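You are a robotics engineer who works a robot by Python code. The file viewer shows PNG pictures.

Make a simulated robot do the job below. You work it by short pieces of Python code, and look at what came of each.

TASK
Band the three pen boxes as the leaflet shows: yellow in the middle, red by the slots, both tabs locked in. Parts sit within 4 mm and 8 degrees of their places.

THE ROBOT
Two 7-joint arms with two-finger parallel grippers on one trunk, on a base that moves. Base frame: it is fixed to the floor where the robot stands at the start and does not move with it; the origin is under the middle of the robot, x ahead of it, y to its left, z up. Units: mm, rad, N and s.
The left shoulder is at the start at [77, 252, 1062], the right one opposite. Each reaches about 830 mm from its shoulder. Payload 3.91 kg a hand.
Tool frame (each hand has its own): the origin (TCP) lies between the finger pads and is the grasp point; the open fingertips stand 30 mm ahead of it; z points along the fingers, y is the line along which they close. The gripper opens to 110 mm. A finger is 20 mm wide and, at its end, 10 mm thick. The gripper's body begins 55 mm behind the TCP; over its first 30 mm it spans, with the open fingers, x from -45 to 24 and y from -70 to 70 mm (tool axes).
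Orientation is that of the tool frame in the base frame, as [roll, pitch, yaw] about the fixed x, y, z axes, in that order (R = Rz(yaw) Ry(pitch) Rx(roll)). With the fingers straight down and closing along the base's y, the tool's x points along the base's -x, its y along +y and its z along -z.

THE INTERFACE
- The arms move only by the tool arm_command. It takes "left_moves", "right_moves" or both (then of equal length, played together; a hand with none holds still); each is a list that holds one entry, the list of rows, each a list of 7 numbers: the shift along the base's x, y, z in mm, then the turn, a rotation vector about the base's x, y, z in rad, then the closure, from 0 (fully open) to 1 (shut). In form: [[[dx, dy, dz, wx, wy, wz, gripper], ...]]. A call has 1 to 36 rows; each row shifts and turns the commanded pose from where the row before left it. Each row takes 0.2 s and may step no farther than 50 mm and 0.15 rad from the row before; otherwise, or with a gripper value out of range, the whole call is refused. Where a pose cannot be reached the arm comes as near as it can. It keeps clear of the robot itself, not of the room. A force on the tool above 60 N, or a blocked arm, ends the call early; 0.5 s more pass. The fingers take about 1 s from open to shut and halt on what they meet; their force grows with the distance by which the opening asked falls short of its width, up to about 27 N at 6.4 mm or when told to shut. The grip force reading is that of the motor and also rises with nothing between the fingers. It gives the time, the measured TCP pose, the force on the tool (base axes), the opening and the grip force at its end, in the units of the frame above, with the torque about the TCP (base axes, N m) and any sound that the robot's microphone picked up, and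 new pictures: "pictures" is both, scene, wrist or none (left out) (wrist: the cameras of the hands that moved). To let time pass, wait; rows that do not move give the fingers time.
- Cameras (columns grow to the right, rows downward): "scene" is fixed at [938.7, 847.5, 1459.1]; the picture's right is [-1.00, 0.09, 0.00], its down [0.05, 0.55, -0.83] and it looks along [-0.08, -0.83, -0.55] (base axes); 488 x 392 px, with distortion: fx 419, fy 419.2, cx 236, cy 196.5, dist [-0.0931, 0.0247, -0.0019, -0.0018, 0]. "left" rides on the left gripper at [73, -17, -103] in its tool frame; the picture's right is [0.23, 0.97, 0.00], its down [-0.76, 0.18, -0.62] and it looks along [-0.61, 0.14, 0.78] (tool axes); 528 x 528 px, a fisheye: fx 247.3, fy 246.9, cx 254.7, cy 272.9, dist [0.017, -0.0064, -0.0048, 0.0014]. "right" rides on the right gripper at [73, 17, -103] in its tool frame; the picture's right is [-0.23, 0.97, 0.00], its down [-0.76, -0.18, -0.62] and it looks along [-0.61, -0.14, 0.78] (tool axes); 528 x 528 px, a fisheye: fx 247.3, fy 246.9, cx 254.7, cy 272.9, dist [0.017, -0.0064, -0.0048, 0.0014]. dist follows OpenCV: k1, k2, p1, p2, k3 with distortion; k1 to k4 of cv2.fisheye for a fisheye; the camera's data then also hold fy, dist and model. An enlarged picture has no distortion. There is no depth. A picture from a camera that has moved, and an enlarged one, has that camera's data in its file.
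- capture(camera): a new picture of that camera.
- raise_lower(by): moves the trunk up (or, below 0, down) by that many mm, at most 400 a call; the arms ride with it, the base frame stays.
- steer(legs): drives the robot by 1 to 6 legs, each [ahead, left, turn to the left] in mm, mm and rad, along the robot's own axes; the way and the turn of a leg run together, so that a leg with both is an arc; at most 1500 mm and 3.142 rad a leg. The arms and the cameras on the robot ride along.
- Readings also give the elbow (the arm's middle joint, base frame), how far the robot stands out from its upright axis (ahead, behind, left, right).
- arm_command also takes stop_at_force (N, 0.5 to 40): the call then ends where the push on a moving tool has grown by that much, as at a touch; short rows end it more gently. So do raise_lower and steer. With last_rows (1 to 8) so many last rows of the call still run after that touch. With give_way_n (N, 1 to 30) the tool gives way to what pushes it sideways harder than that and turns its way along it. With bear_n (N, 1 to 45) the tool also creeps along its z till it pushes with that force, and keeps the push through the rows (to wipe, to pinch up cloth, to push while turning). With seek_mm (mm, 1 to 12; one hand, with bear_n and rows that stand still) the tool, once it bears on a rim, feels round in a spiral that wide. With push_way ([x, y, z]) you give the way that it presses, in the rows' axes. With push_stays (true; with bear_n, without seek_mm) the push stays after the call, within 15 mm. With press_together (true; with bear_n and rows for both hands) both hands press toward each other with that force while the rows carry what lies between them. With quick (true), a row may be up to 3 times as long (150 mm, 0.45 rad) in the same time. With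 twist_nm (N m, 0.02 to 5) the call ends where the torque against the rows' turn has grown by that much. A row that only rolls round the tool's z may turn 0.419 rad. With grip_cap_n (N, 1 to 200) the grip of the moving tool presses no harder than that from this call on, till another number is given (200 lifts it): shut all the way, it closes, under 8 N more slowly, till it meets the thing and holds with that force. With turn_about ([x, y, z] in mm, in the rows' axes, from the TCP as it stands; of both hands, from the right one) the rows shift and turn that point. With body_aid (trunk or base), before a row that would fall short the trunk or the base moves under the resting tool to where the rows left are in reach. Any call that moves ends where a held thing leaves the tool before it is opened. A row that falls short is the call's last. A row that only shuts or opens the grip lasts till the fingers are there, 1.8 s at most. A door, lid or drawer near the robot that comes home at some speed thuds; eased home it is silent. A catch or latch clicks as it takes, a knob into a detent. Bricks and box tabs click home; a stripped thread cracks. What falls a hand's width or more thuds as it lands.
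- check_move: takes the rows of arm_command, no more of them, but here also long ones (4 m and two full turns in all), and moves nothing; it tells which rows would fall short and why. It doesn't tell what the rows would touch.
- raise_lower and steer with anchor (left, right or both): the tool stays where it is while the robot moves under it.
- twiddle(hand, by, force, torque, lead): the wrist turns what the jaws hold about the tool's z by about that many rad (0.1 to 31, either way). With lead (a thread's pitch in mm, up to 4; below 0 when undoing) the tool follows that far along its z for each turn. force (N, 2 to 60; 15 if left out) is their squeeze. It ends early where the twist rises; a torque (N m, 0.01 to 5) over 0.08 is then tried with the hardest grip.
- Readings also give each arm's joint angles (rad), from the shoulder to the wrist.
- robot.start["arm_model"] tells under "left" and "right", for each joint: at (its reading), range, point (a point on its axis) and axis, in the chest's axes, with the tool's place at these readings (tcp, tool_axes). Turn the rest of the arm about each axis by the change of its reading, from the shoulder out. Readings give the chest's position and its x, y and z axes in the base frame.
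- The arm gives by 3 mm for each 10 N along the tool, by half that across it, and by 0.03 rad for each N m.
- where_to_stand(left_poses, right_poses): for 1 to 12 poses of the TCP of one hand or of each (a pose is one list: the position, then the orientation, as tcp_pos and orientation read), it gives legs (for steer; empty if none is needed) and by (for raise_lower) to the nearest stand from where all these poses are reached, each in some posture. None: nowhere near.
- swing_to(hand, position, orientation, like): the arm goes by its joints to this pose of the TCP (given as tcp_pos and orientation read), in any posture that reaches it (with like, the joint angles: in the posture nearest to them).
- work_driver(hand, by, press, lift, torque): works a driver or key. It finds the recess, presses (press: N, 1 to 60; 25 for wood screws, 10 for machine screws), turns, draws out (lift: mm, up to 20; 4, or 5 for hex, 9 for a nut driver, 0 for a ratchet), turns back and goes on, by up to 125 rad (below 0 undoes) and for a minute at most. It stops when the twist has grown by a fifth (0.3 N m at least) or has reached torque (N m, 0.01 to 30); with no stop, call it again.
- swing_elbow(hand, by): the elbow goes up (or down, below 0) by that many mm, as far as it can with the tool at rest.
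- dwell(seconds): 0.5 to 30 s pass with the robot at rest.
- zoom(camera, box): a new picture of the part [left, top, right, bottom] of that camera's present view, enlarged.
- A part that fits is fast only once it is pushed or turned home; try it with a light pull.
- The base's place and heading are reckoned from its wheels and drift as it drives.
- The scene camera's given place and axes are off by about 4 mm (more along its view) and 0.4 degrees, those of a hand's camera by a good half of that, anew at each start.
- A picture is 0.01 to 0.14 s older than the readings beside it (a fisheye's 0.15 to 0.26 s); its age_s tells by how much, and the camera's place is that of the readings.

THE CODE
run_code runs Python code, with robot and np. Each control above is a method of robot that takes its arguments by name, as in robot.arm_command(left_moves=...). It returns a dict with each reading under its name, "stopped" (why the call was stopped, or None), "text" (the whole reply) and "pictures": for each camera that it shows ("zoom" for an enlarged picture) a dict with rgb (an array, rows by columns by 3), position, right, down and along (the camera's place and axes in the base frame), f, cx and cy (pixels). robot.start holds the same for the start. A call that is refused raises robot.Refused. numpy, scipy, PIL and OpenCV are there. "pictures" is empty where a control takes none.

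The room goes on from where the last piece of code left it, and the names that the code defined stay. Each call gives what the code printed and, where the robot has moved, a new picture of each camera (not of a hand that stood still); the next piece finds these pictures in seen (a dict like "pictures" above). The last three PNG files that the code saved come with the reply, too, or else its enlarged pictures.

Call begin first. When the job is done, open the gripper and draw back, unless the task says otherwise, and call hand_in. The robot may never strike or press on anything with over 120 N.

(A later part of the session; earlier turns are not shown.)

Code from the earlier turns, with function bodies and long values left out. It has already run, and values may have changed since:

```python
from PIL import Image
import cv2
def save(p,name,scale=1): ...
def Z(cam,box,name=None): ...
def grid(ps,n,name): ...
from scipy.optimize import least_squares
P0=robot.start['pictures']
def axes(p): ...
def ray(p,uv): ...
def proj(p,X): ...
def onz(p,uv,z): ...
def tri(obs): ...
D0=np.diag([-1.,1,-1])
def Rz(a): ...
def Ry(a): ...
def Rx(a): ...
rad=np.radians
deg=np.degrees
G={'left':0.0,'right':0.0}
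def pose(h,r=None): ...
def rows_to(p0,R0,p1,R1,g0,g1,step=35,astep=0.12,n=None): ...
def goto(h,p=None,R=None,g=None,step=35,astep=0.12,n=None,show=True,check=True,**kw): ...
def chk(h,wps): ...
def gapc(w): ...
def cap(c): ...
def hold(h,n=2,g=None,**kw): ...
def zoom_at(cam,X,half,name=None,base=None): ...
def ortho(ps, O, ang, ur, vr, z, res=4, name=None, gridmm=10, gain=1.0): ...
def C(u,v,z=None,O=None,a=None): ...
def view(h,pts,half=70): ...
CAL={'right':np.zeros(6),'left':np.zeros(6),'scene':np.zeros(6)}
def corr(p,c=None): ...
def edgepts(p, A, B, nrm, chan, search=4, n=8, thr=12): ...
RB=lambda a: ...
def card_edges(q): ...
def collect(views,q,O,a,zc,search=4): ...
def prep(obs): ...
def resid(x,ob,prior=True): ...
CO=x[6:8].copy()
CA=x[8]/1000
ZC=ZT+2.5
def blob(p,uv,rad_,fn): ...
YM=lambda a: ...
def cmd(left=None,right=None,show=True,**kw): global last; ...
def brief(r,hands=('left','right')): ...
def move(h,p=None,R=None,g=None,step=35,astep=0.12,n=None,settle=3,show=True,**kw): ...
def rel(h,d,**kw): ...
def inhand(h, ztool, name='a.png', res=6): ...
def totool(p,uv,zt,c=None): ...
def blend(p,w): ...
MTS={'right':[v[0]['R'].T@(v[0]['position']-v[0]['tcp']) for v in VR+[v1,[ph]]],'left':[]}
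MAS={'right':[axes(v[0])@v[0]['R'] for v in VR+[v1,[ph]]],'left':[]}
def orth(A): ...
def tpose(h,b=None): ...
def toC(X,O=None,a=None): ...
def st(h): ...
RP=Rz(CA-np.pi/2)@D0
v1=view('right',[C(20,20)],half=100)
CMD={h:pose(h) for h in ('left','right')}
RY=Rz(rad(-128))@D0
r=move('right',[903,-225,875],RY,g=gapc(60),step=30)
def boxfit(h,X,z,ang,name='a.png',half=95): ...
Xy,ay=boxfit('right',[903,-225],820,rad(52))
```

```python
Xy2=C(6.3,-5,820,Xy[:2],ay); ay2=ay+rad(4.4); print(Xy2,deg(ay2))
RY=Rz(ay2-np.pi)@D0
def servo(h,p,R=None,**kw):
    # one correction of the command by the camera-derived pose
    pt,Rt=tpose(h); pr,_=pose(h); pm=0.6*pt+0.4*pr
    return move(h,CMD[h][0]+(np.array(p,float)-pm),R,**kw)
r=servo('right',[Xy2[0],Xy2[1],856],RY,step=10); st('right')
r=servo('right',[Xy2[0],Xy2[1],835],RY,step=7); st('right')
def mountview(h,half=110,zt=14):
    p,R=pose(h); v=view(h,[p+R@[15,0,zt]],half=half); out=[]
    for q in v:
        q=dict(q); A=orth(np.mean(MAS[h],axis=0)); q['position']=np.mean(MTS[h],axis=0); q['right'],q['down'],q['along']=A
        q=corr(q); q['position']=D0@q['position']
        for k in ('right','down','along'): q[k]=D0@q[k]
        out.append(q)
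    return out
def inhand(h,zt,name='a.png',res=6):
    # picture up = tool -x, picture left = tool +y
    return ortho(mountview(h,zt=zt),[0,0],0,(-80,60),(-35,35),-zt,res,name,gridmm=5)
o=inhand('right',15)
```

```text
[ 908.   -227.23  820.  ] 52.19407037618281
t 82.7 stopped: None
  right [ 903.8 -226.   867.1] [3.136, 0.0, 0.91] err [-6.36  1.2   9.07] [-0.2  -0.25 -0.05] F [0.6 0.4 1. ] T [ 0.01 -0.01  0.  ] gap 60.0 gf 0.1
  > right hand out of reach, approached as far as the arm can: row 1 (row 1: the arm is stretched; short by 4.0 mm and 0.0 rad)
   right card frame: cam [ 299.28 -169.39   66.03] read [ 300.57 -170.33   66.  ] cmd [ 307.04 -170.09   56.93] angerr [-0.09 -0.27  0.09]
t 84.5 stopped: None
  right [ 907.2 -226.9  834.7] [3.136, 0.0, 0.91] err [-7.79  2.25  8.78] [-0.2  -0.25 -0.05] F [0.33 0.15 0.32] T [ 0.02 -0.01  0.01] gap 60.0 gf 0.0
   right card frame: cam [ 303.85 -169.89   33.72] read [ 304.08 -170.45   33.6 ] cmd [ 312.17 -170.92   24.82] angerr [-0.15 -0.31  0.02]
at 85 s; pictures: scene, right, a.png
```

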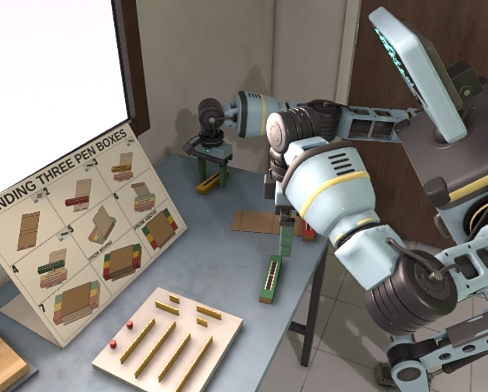

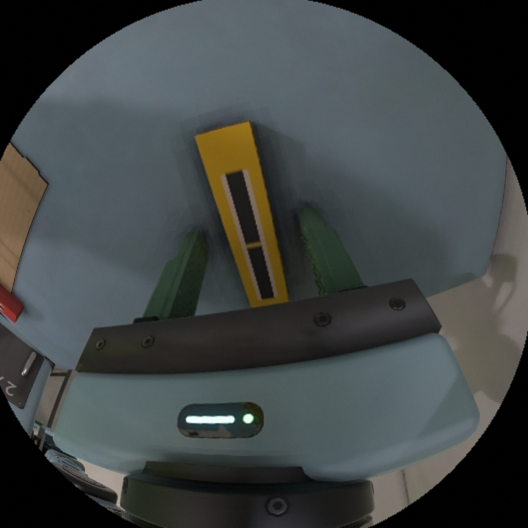

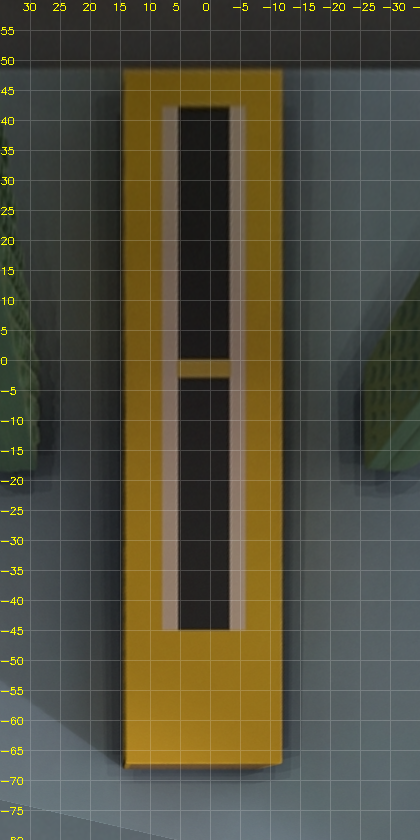

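```python
_cmd0=cmd
def cmd(left=None,right=None,show=True,**kw):
    r=_cmd0(left,right,show=False,**kw)
    if 'out of reach' in r['text'] or 'short by' in r['text']:
        for h,x_ in (('left',left),('right',right)):
            if x_ is not None: CMD[h]=pose(h)
        r['stopped']=r['stopped'] or 'SHORT'
    if show: brief(r,[h for h,x_ in (('left',left),('right',right)) if x_ is not None])
    return r
CMD['right']=(pose('right')[0],RY)
r=hold('right',7,g=1.0,grip_cap_n=10)
r=rel('right',[0,0,12],step=6,show=False); r=rel('right',[-25,5,35],step=15)
o=inhand('right',15,'b.png')
r=move('right',C(64,3,875),RP,step=30); st('right')
r=servo('right',C(64,2.5,843),RP,step=10); st('right')
v1=view('right',[C(45,20)],half=110)
o=ortho([corr(p) for p in v1[:2]],CO,CA,(-15,120),(-80,80),ZC+19,5,'a.png',gain=1.3)
```

```text
t 88.8 stopped: None
  right [ 907.2 -227.   834.8] [3.136, 0.0, 0.91] err [ 0.  -0.1  0.1] [-0.2  -0.25 -0.05] F [-0.05  0.02  0.06] T [-0.01  0.   -0.01] gap 26.5 gf 8.1
t 92.2 stopped: stopped in row 6 (right hand): the held thing left the tool; the commanded pose is now the measured one
  right [ 880.9 -222.4  882.5] [3.133, -0.003, 0.911] err [0. 0. 0.] [0. 0. 0.] F [-0.45  0.25 -0.31] T [ 0.01  0.03 -0.01] gap 2.5 gf 0.1
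t 95.0 stopped: None
  right [713.1  -3.3 876.3] [-3.141, -0.001, 1.344] err [1.66 1.33 1.3 ] [ 0.06  0.02 -0.21] F [-0.18  0.14 -0.05] T [ 0.    0.04 -0.02] gap 0.0 gf 0.1
   right card frame: cam [64.51  4.85 74.22] read [65.33  4.67 75.2 ] cmd [64.   3.  73.9] angerr [ 0.12 -0.02 -0.24]
t 96.5 stopped: None
  right [710.7  -7.  841.7] [-3.14, -0.001, 1.344] err [ 0.58 -0.33 -0.59] [ 0.08  0.08 -0.21] F [0.42 0.57 0.02] T [ 0.01 -0.04  0.01] gap 0.0 gf 0.0
   right card frame: cam [65.18  0.6  40.12] read [63.81  0.53 40.6 ] cmd [63.16  0.72 41.19] angerr [ 0.11 -0.08 -0.26]
at 97 s; pictures: scene, right, b.png, a.png
```

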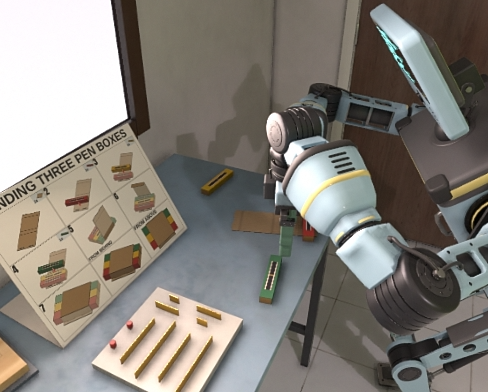

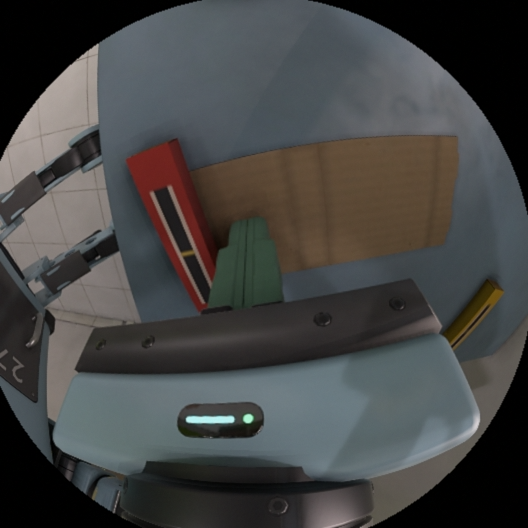

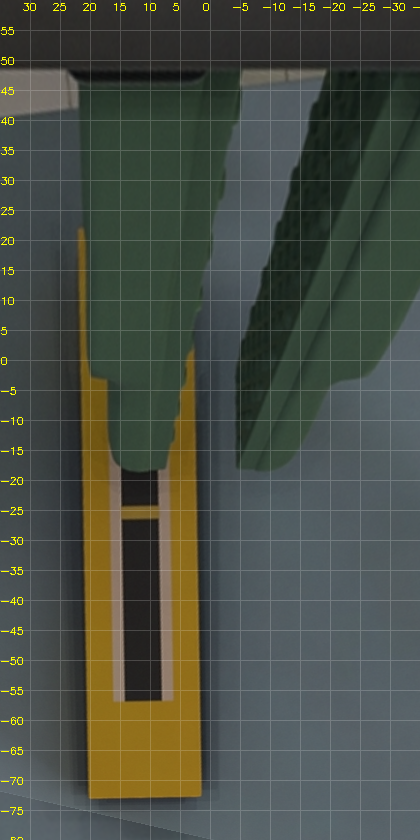

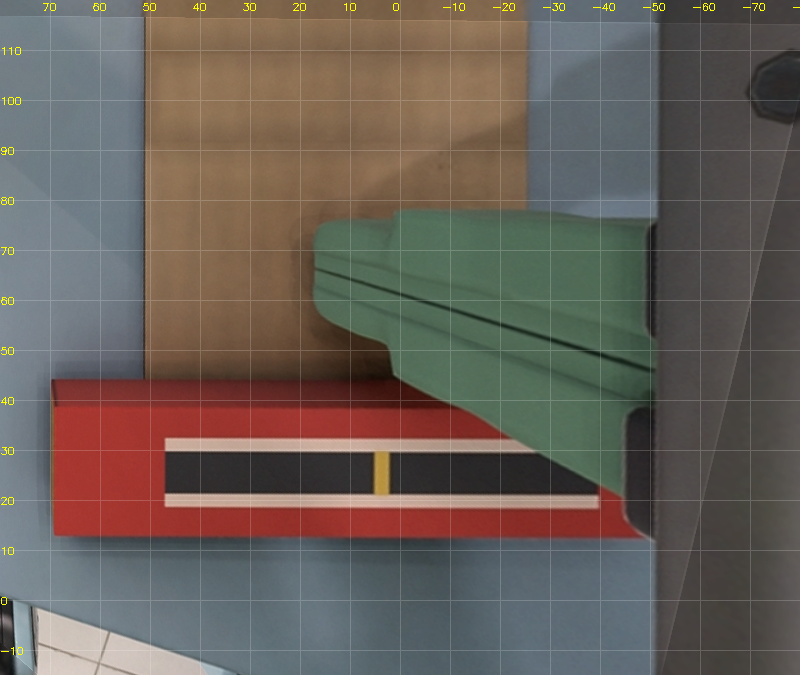

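```python
class Halt(Exception): pass
_move0=move
def move(h,*a,ok_stop=False,**kw):
    r=_move0(h,*a,**kw)
    if r['stopped'] and not ok_stop: raise Halt(r['stopped'])
    return r
r=rel('right',[0,0,30],step=15,show=False); r=rel('right',[0,0,50],g=gapc(60))
r=robot.raise_lower(by=-40); last=r; CMD={h:pose(h) for h in ('left','right')}; brief(r); print(r['chest position'])
r=move('right',[893,-224,868],RY,step=30); st('right')
v=view('right',[[893,-224,820]],half=95)
o=ortho([corr(p) for p in v],[893,-224],rad(52),(-80,80),(-30,30),820,5,'a.png',gridmm=5)
```

```text
t 98.7 stopped: None
  right [712.7  -7.9 921. ] [-3.141, -0.001, 1.342] err [ 2.58 -1.23 -1.29] [ 0.06  0.02 -0.33] F [-0.69  0.22  0.21] T [ 0.    0.   -0.01] gap 59.8 gf 0.1
t 99.8 stopped: None
  left [783.9 222.2 946.2] [-3.138, 0.003, 2.937] err [0. 0. 0.] [0. 0. 0.] F [-0.2  0.1  0.5] T [-0.01  0.02 -0.01] gap 110.0 gf 0.0
  right [711.1  -5.4 881.4] [3.14, -0.003, 1.344] err [0. 0. 0.] [0. 0. 0.] F [0.3 0.2 0.5] T [ 0.05  0.   -0.02] gap 59.8 gf 0.1
[311.3, 76.9, 953.6]
t 102.5 stopped: None
  right [ 894.4 -224.9  870.8] [3.141, 0.001, 0.916] err [ 1.4 -0.9  2.8] [-0.07  0.01  0.29] F [ 0.47 -0.31  0.1 ] T [ 0.01  0.01 -0.04] gap 59.8 gf 0.0
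   right card frame: cam [ 291.76 -172.2    69.05] read [ 291.16 -171.33   69.7 ] cmd [ 289.59 -170.77   66.9 ] angerr [0.04 0.04 0.25]
at 103 s; pictures: scene, right, left, a.png
```

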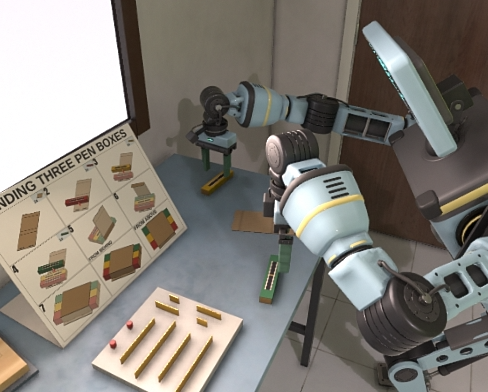

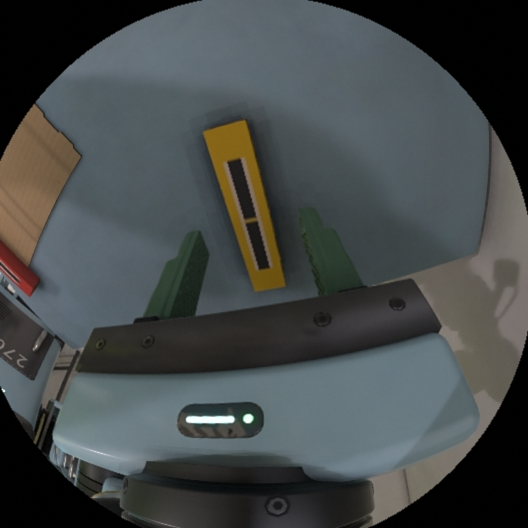

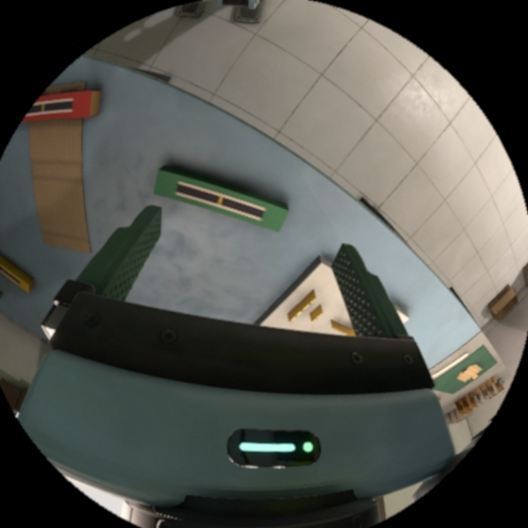

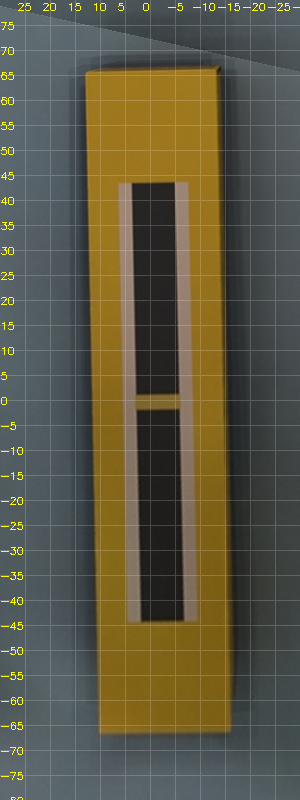

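```python
Xy2=C(-0.3,-1.6,820,np.array([893,-224.]),rad(52)); RY=Rz(rad(53.2)-np.pi)@D0
r=servo('right',[Xy2[0],Xy2[1],850],RY,step=8,show=False); st('right')
r=servo('right',[Xy2[0],Xy2[1],834],RY,step=5); st('right')
r=hold('right',8,g=1.0,grip_cap_n=20)
o1=inhand('right',14,None)
r=rel('right',[0,0,10],step=3)
o2=inhand('right',14,None)
Image.fromarray(np.hstack([o1,o2])).save('a.png')
```

```text
right card frame: cam [ 289.93 -170.89   46.96] read [ 289.82 -173.58   47.5 ] cmd [ 288.99 -170.63   46.49] angerr [-0.14 -0.14  0.32]
t 105.1 stopped: None
  right [ 894.8 -226.2  834.6] [3.14, 0.0, 0.931] err [ 1.3  -2.49  1.28] [-0.05 -0.07  0.14] F [-0.08 -0.18 -0.28] T [-0.02 -0.02  0.  ] gap 59.8 gf 0.0
   right card frame: cam [ 291.21 -173.7    33.57] read [ 291.84 -172.51   33.5 ] cmd [ 290.01 -170.38   32.22] angerr [-0.11  0.    0.25]
t 108.1 stopped: None
  right [ 894.7 -226.2  834.7] [3.14, 0.0, 0.931] err [ 1.2  -2.49  1.38] [-0.05 -0.07  0.14] F [ 0.18  0.19 -0.08] T [ 0.02 -0.02 -0.01] gap 25.9 gf 17.3
t 109.6 stopped: None
  right [ 893.8 -226.1  844.2] [3.14, -0.001, 0.931] err [ 0.3  -2.39  0.88] [-0.01 -0.11  0.14] F [ 0.24 -0.33 -0.25] T [-0.02 -0.01  0.  ] gap 25.9 gf 17.4
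at 110 s; pictures: scene, right, a.png
```

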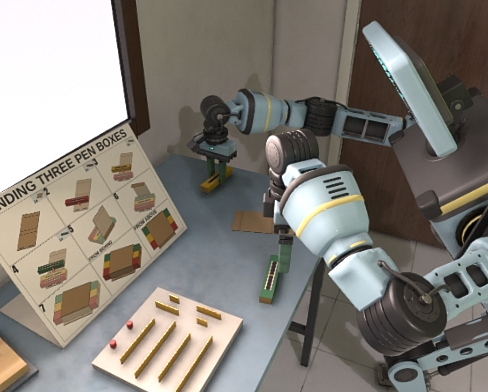

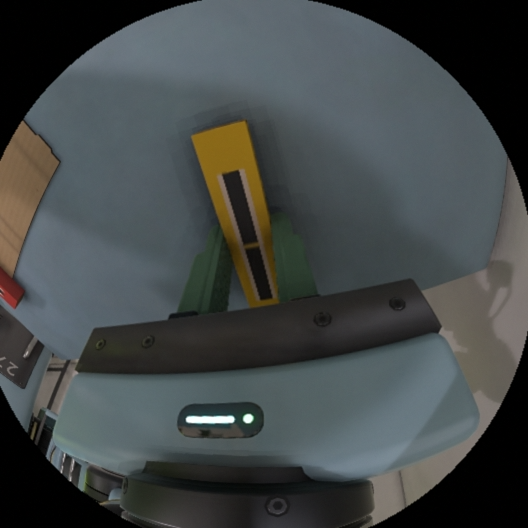

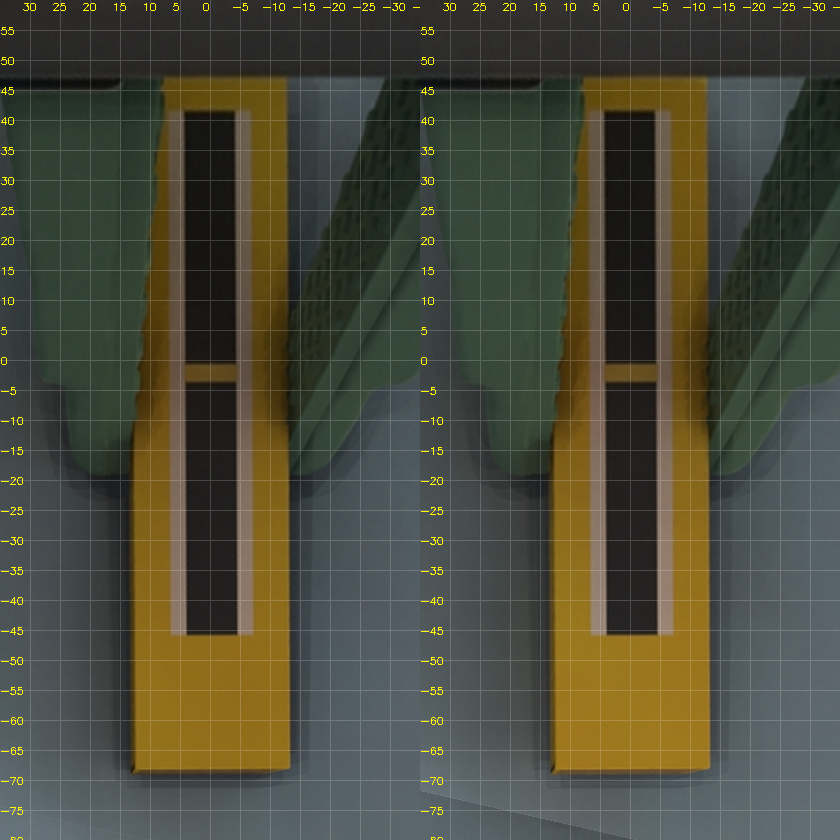

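```python
r=rel('right',[0,0,20],step=5,show=False)
r=move('right',C(70,2,863),RP,step=12,astep=0.05); st('right')
r=servo('right',C(69,2,843),RP,step=5); st('right')
v1=view('right',[C(45,20)],half=110)
o=ortho([corr(p) for p in v1[:2]],CO,CA,(-15,120),(-80,80),ZC+19,5,'a.png',gain=1.3)
o=inhand('right',14,'b.png')
```

```text
t 116.6 stopped: None
  right [716.1 -10.1 864.4] [-3.141, 0.002, 1.348] err [-0.97 -3.16  1.4 ] [-0.1   0.06  0.02] F [-0.19  0.39 -0.5 ] T [-0.01 -0.01  0.01] gap 25.9 gf 17.7
   right card frame: cam [69.28 -0.71 63.42] read [69.76 -1.3  63.3 ] cmd [70.   2.  61.9] angerr [ 0.1   0.14 -0.08]
t 118.3 stopped: None
  right [715.4  -6.  842.3] [-3.141, 0.002, 1.348] err [-1.86 -2.04  0.77] [-0.1   0.06  0.02] F [-0.03  0.35 -0.25] T [0.01 0.05 0.01] gap 25.9 gf 17.8
   right card frame: cam [68.53  1.84 42.68] read [68.17  2.55 41.2 ] cmd [69.53  4.95 40.43] angerr [ 0.06  0.13 -0.05]
at 118 s; pictures: scene, right, a.png, b.png
```

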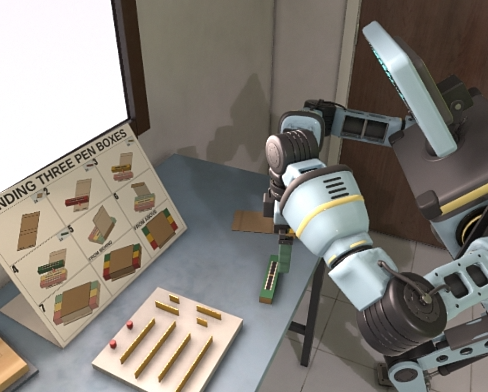

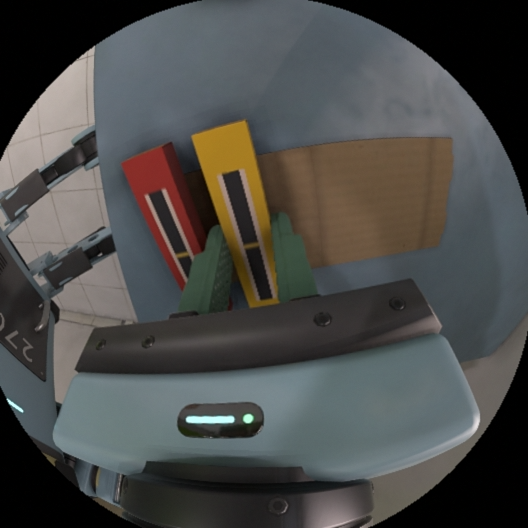

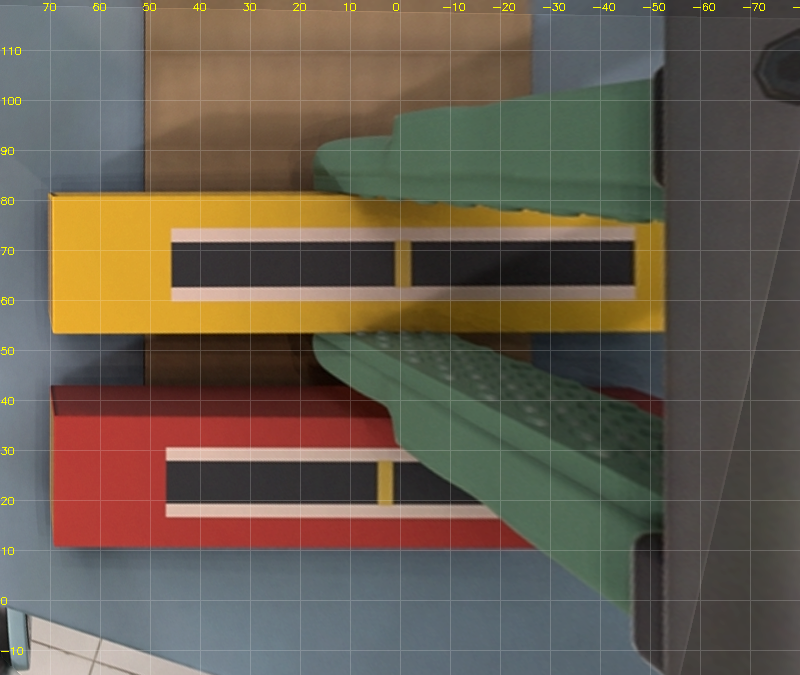

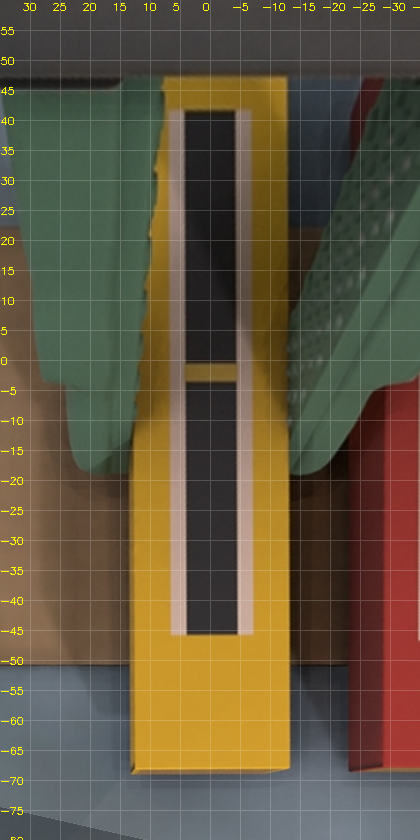

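```python
def touch(h,d,n,f=2.5,g=None):
    g=G[h] if g is None else g
    off=CMD[h][0]-pose(h)[0]; R0=CMD[h][1]
    r=cmd(**{h:[[*map(float,d),0,0,0,g]]*n},stop_at_force=f,show=False)
    CMD[h]=(CMD[h][0],R0); s=r['stopped']; print('touch:',s and s[:60])
    r=hold(h,3); return s
touch('right',[0,0,-1],10); st('right')
r=hold('right',4,g=gapc(32))
r=rel('right',[0,0,28],step=6)
r=move('right',CMD['right'][0]+Rz(CA)@[-24,0,0],g=gapc(92),step=10,settle=5); st('right')
v1=view('right',[C(45,10)],half=110)
o=ortho([corr(p) for p in v1[:2]],CO,CA,(-15,120),(-80,80),ZC+19,5,'a.png',gain=1.3)
```

```text
touch: stopped in row 10 (right hand): the force on the tool change
t 121.4 stopped: None
  right [715.3  -6.7 835.6] [-3.141, 0.002, 1.348] err [-2.3 -0.3  0.3] [-0.1   0.06  0.02] F [ 0.26 -0.36  0.47] T [-0.01  0.   -0.01] gap 25.9 gf 17.5
   right card frame: cam [69.25  1.11 35.13] read [68.23  1.84 34.5 ] cmd [70.4   2.64 34.2 ] angerr [-0.01  0.13 -0.07]
t 122.8 stopped: None
  right [715.3  -6.7 835.7] [-3.141, 0.002, 1.348] err [-2.3 -0.3  0.4] [-0.1   0.06  0.02] F [-0.03 -0.06  0.2 ] T [0.03 0.01 0.02] gap 31.7 gf 0.1
t 124.5 stopped: None
  right [716.4  -6.6 863.9] [-3.141, 0.002, 1.348] err [-1.2 -0.2  0.6] [-0.1   0.06  0.02] F [-0.16  0.1   0.24] T [-0.01  0.   -0.04] gap 31.7 gf 0.0
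t 126.2 stopped: None
  right [693.6  -1.8 862.6] [3.14, 0.002, 1.348] err [-0.59 -0.71 -0.7 ] [-0.13 -0.06  0.02] F [-0.15 -0.14 -0.17] T [0.01 0.04 0.01] gap 91.8 gf 0.1
   right card frame: cam [45.04  1.36 61.99] read [45.98  1.82 61.5 ] cmd [46.4   2.64 62.2 ] angerr [-0.   -0.05  0.  ]
at 126 s; pictures: scene, right, a.png
```

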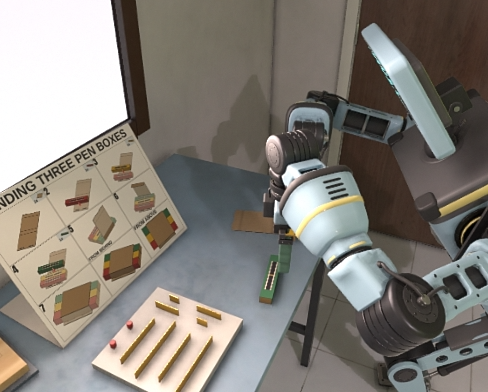

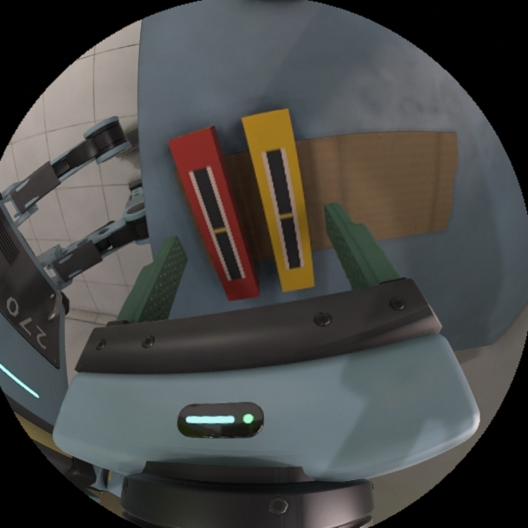

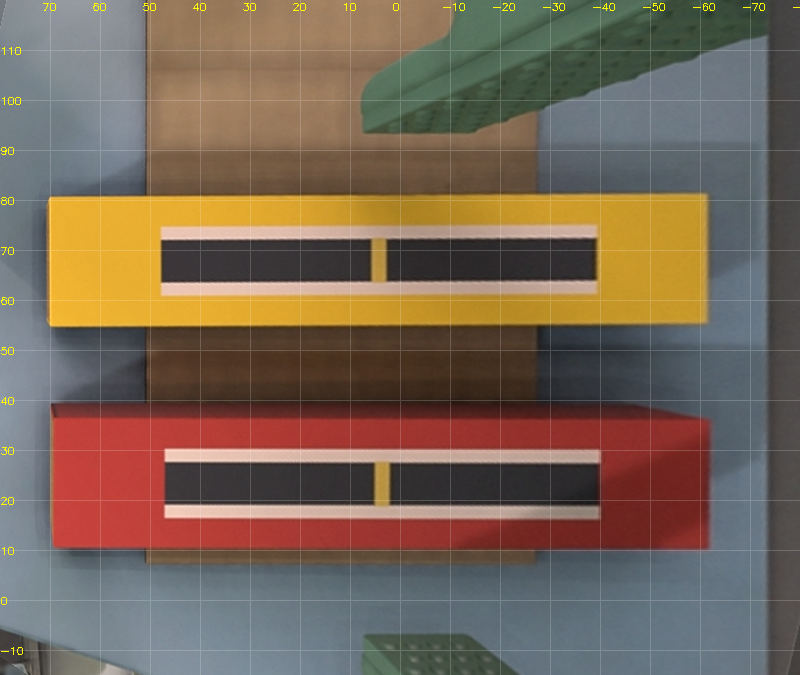

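```python
r=servo('right',C(40,3.5,837.5),RP,g=gapc(96),step=6); st('right')
r=servo('right',C(36.5,3.5,837.5),RP,step=3); st('right')
rows=[[0,0,0,0,0,0,gapc(w)] for w in np.linspace(93,56,13)]+[[0,0,0,0,0,0,gapc(56)]]*3
r=cmd(right=rows,grip_cap_n=12)
v1=view('right',[C(35,10)],half=110)
o=ortho([corr(p) for p in v1[:2]],CO,CA,(-15,120),(-80,80),ZC+19,5,'a.png',gain=1.3)
o=ortho([corr(p) for p in v1[:2]],CO,CA,(-15,120),(-80,80),ZC,5,'b.png',gain=1.3)
```

```text
t 127.9 stopped: None
  right [687.3   3.  839.1] [3.14, 0.002, 1.348] err [-2.04  0.99  1.19] [-0.13 -0.06  0.02] F [-0.2  -0.27  0.01] T [ 0.   -0.01  0.01] gap 95.3 gf 0.0
   right card frame: cam [39.3   5.2  37.89] read [38.77  5.11 38.  ] cmd [40.99  4.6  36.81] angerr [-0.05  0.03  0.02]
t 129.0 stopped: None
  right [685.9  -0.1 838. ] [3.14, 0.002, 1.348] err [-0.55 -1.07  1.63] [-0.13 -0.06  0.02] F [-0.08  0.13  0.27] T [ 0.01  0.03 -0.02] gap 95.3 gf 0.0
   right card frame: cam [38.16  2.07 37.53] read [38.09  1.77 36.9 ] cmd [38.39  2.93 35.27] angerr [-0.07 -0.07 -0.04]
t 132.4 stopped: None
  right [686.1  -0.1 838.1] [3.14, 0.002, 1.348] err [-0.35 -1.07  1.73] [-0.13 -0.06  0.02] F [-0.03 -0.02  0.02] T [0. 0. 0.] gap 55.6 gf 0.0
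at 132 s; pictures: scene, right, a.png, b.png
```

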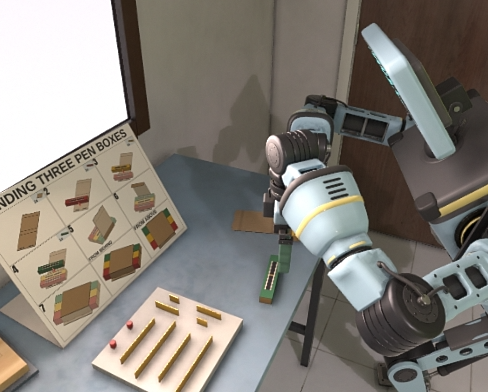

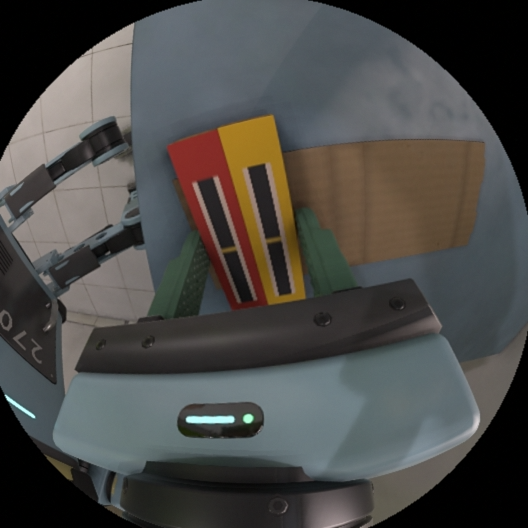

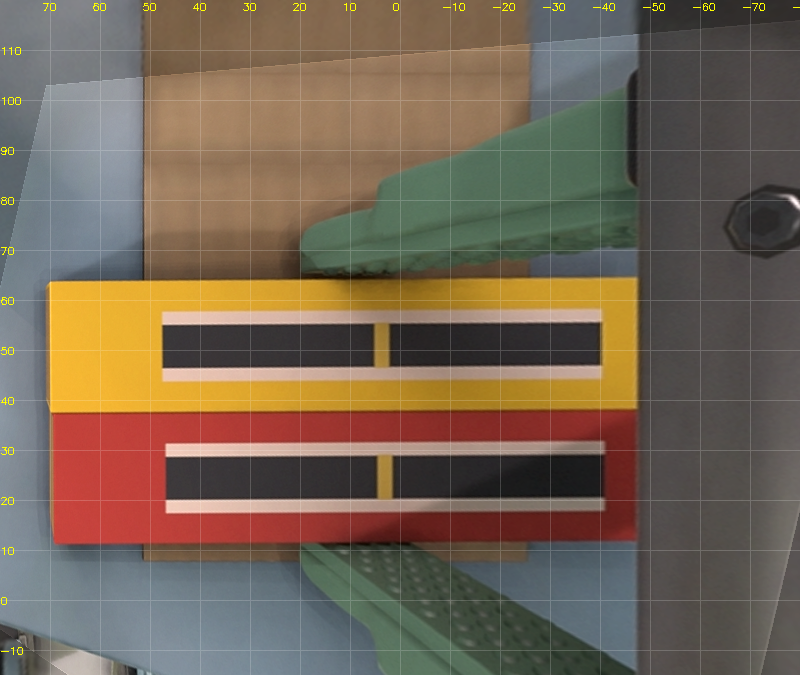

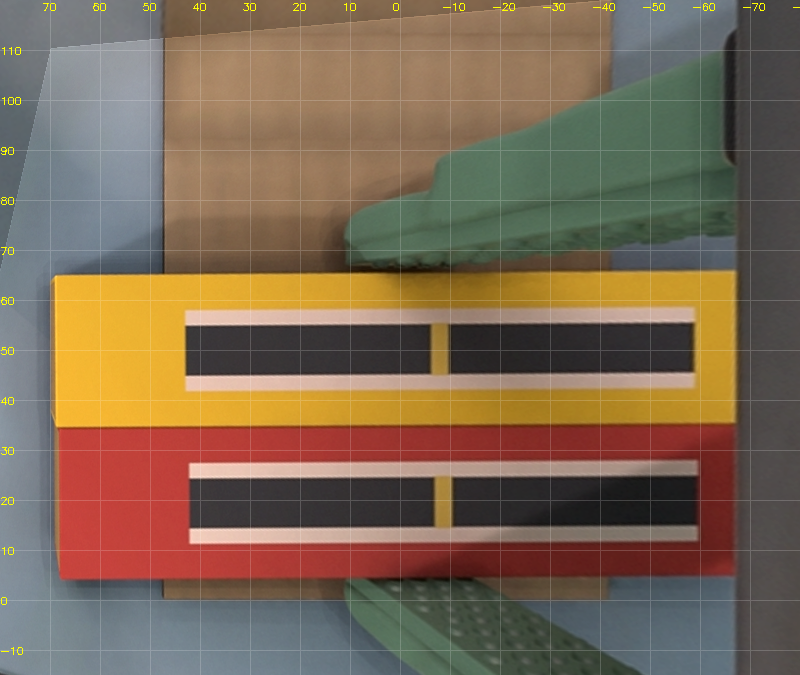

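```python
r=hold('right',4,g=gapc(70),show=False)
r=rel('right',[0,0,35],step=8,show=False)
r=move('right',C(40,-220,920),RP,step=30)
Xg=onz(corr(dict(P0['scene'],hand='scene')),(271,277),820)+[-3,-14,0]; print(Xg)
RG=Rz(rad(-109))@D0
chk('left',[([798,190,900],Rz(rad(-60))@D0),([798,190,875],RG),([798,190,835],RG),(C(95,3,865),RP),(C(95,3,835),RP)])
r=move('left',[798,190,875],RG,g=gapc(60),step=25); st('left')
v=view('left',[[798,190,820]],half=95)
o=ortho([corr(p) for p in v],[798,190],rad(71),(-80,80),(-30,30),820,5,'a.png',gridmm=5)
```

```text
t 137.6 stopped: None
  right [ 636.8 -216.4  920.2] [3.14, 0.002, 1.348] err [-1.9  0.4  0.2] [-0.13 -0.06  0.02] F [-0.18 -0.23 -0.11] T [ 0.01  0.01 -0.01] gap 70.1 gf 0.0
[799.37 195.1  820.  ]
left hand would fall short: row 2, 3, 4, 5 (row 2: joint 6, 7 at its end (1 is at the shoulder); short by 22.0 mm and 0.768 rad; another posture of the arm reaches the last pose; with body_aid the robot looks for a place from which the rows are in reach)
t 140.0 stopped: SHORT
  left [790.2 205.2 907.1] [3.136, 0.001, 1.996] err [0. 0. 0.] [0. 0. 0.] F [0.2 0.4 0.9] T [ 0.02 -0.02  0.  ] gap 60.2 gf 0.1
  > left hand out of reach, approached as far as the arm can: row 9 (row 9: joint 6, 7 at its end (1 is at the shoulder); short by 4.0 mm and 0.087 rad)
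Traceback (most recent call last):
  File "code30", line 8, in <module>
    r=move('left',[798,190,875],RG,g=gapc(60),step=25); st('left')
  File "code25", line 6, in move
    if r['stopped'] and not ok_stop: raise Halt(r['stopped'])
                                     ^^^^^^^^^^^^^^^^^^^^^^^^
Halt: SHORT
at 140 s; pictures: scene, right, left
```

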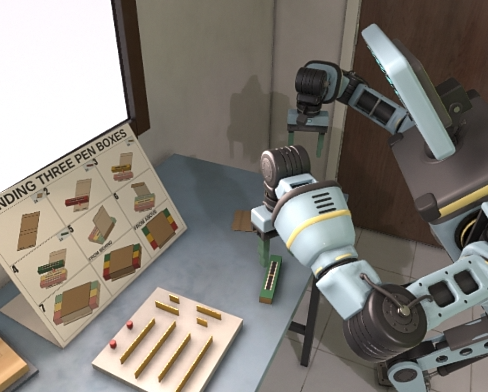

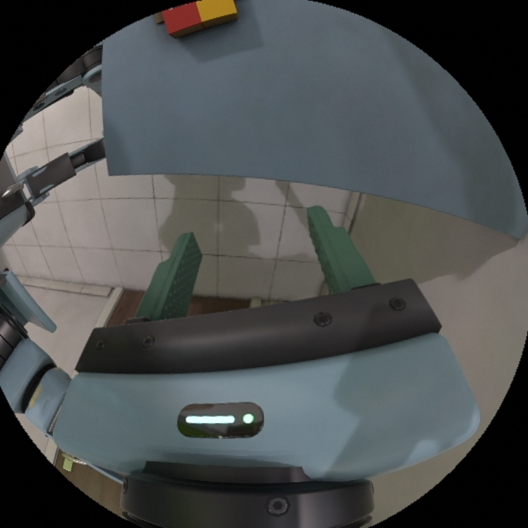

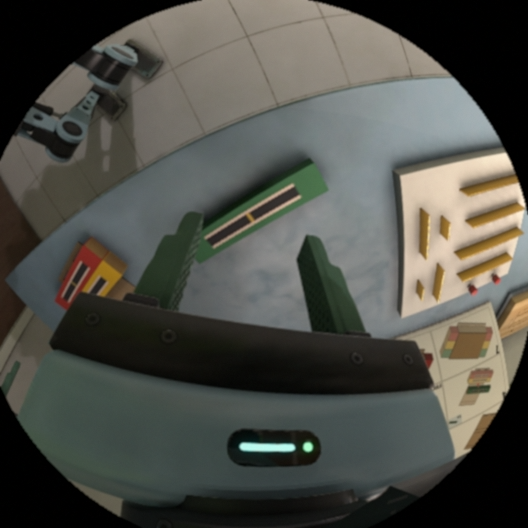

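```python
RG=Rz(rad(71))@D0; LP=Rz(CA+np.pi/2)@D0
r=chk('left',[([798,190,900],Rz(rad(0))@D0),([798,190,875],RG),([798,190,835],RG),(C(95,3,865),LP),(C(95,3,835),LP)])
assert 'every row' in r['text']
r=move('left',[798,190,900],Rz(0)@D0,step=25,show=False); tpose('left')
r=move('left',[798,190,875],RG,step=25); st('left')
v=view('left',[[798,190,820]],half=95)
o=ortho([corr(p) for p in v],[798,190],rad(71),(-80,80),(-30,30),820,5,'a.png',gridmm=5)
```

```text
every row is in reach
t 145.6 stopped: None
  left [797.5 189.7 873.3] [-3.139, 0.004, -1.898] err [-0.5 -0.3 -1.7] [ 0.17 -0.21  0.25] F [ 0.06  0.19 -0.14] T [ 0.02 -0.01 -0.02] gap 60.2 gf 0.1
   left card frame: cam [105.87 211.1   72.14] read [104.94 211.56  72.2 ] cmd [105.36 211.96  73.9 ] angerr [ 0.2  -0.21  0.2 ]
at 146 s; pictures: scene, left, a.png
```

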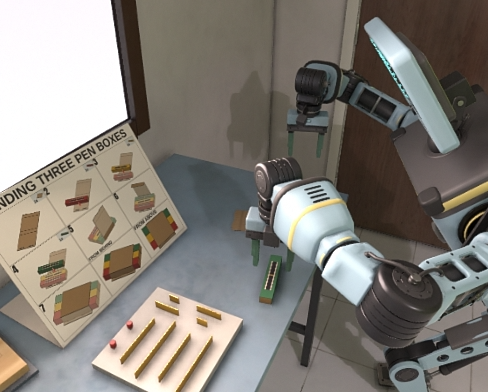

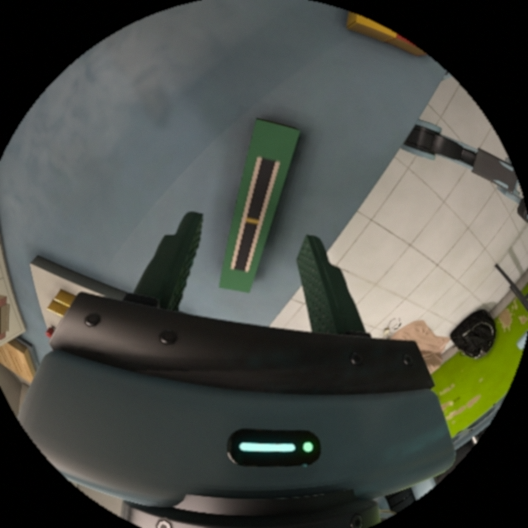

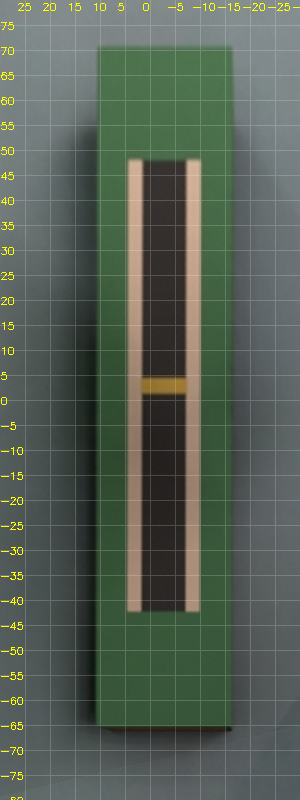

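```python
VL=[v]
Xg=C(1,-2.5,820,np.array([798,190.]),rad(71))
r=servo('left',[Xg[0],Xg[1],842],RG,step=8); st('left')
touch('left',[0,0,-1],16,f=2.5); st('left')
v=view('left',[pose('left')[0]+[0,0,-20]],half=100); VL.append(v); save(v[1],'a.png',2)
o=inhand('left',11.5,'b.png')
print(np.array(MTS['left']))
```

```text
t 147.1 stopped: None
  left [800.1 191.1 841.7] [-3.139, 0.004, -1.899] err [-0.61  0.28 -2.04] [ 0.17 -0.21  0.2 ] F [-0.48  0.12  0.02] T [ 0.01  0.   -0.02] gap 60.2 gf 0.0
   left card frame: cam [107.77 213.21  41.11] read [107.17 213.5   40.6 ] cmd [107.82 213.36  42.64] angerr [ 0.2  -0.2   0.14]
touch: stopped in row 15 (left hand): the force on the tool changed
t 151.3 stopped: None
  left [800.7 190.4 830.8] [-3.139, 0.004, -1.899] err [0. 0. 0.] [ 0.17 -0.21  0.2 ] F [-0.21 -0.05  0.25] T [0.   0.05 0.01] gap 60.2 gf 0.0
   left card frame: cam [108.27 213.11  29.19] read [107.91 212.95  29.7 ] cmd [107.91 212.95  29.7 ] angerr [ 0.2  -0.25  0.15]
[[  72.08  -16.88 -102.65]
 [  72.95  -18.72 -102.44]
 [  72.96  -18.7  -103.24]
 [  72.53  -18.44 -102.04]]
at 151 s; pictures: scene, left, a.png, b.png
```

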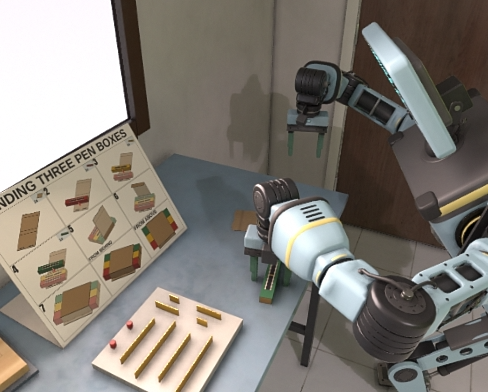

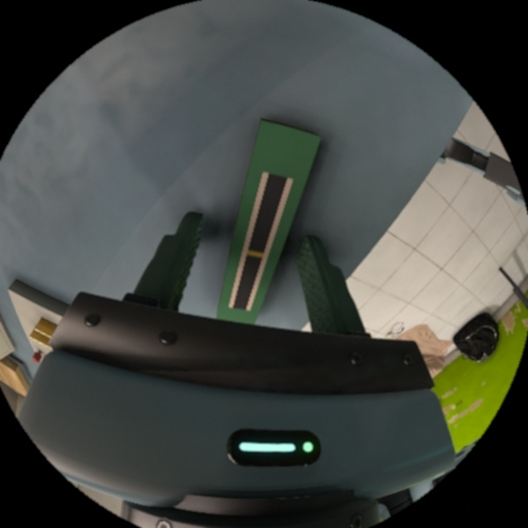

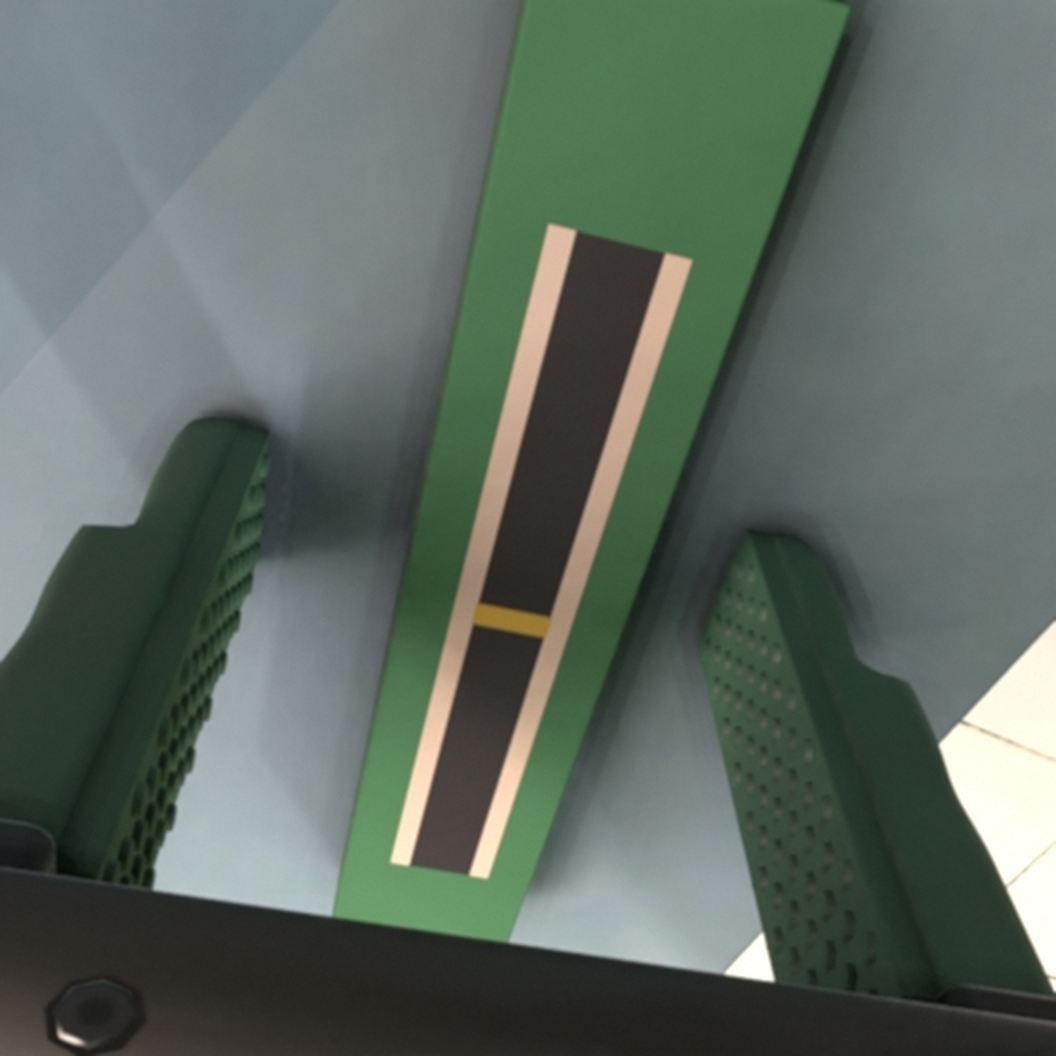

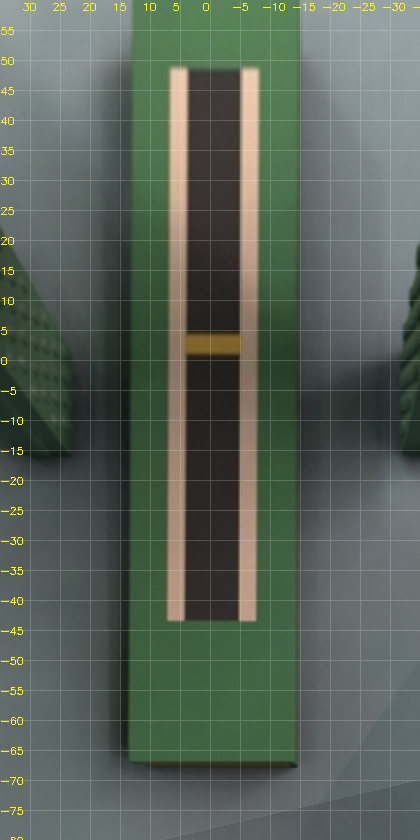

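```python
pz=VL[1][1]
def mountcam(p,c):
    h=p['hand']; q=dict(p); q['position']=np.mean(MTS[h],axis=0); q['right'],q['down'],q['along']=orth(np.mean(MAS[h],axis=0)); return corr(q,c)
def onzt(p,uv,zt,c):
    o,d=ray(mountcam(p,c),uv); return o+d*(zt-o[2])/d[2]
tips=[((270/2,432/2),(10.2,-31.2)),((750/2,532/2),(10.2,31.2))]
lab=[((548/2,223/2),(43.65,-6.8)),((692/2,260/2),(43.65,6.8)),((391/2,863/2),(-43.65,-6.8)),((489/2,878/2),(-43.65,6.8)),((512/2,620/2),(0,0))]
def rl(y):
    c=y[:6]; r=[]
    for uv,X in tips: r+=list((onzt(pz,uv,30,c)[:2]-X)/0.5)
    for uv,X in lab: r+=list((onzt(pz,uv,11,c)[:2]-(y[6:8]+Rz(y[8])[:2,:2]@np.array(X)))/0.4)
    return np.r_[r,c[:3]/2.5,c[3:]/4.5]
s=least_squares(rl,np.zeros(9)); print(s.x,rl(s.x)); print(rl(np.zeros(9)))
CAL['left']=s.x[:6].copy()
r=rel('left',[0,0,3],step=3)
r=hold('left',8,g=1.0,grip_cap_n=20)
o1=inhand('left',14,None)
r=rel('left',[0,0,10],step=3)
o2=inhand('left',14,None)
Image.fromarray(np.hstack([o1,o2])).save('a.png')
```

```text
[ 2.3  -3.51  3.52  2.07  1.14  0.99  2.36  1.07  0.  ] [-0.26  0.13  0.18 -0.3   0.28 -0.58  0.06  0.61 -0.33 -0.54  0.09  0.55 -0.09 -0.04  0.92 -1.4   1.41  0.46  0.25  0.22]
[ -8.11  -5.56  -7.57  -1.05  -0.24  -1.99  -0.56   0.81 -11.51  -2.51 -11.13   0.26  -5.87  -0.91   0.     0.     0.     0.     0.     0.  ]
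t 152.2 stopped: None
  left [800.8 189.7 830.8] [-3.139, 0.004, -1.899] err [ 0.1 -0.7 -3. ] [ 0.17 -0.21  0.2 ] F [0.11 0.28 0.03] T [-0.03  0.   -0.01] gap 60.2 gf 0.0
t 155.2 stopped: None
  left [801.  190.4 832.7] [-3.139, 0.004, -1.899] err [ 0.3  0.  -1.1] [ 0.17 -0.21  0.2 ] F [ 0.03 -0.13  0.15] T [-0.03 -0.01  0.04] gap 25.9 gf 17.8
t 156.7 stopped: None
  left [800.4 190.4 843.2] [-3.139, 0.004, -1.899] err [-0.3  0.  -0.6] [ 0.17 -0.21  0.2 ] F [-0.06  0.38 -0.45] T [-0.03  0.01 -0.04] gap 25.9 gf 17.9
at 157 s; pictures: scene, left, a.png
```

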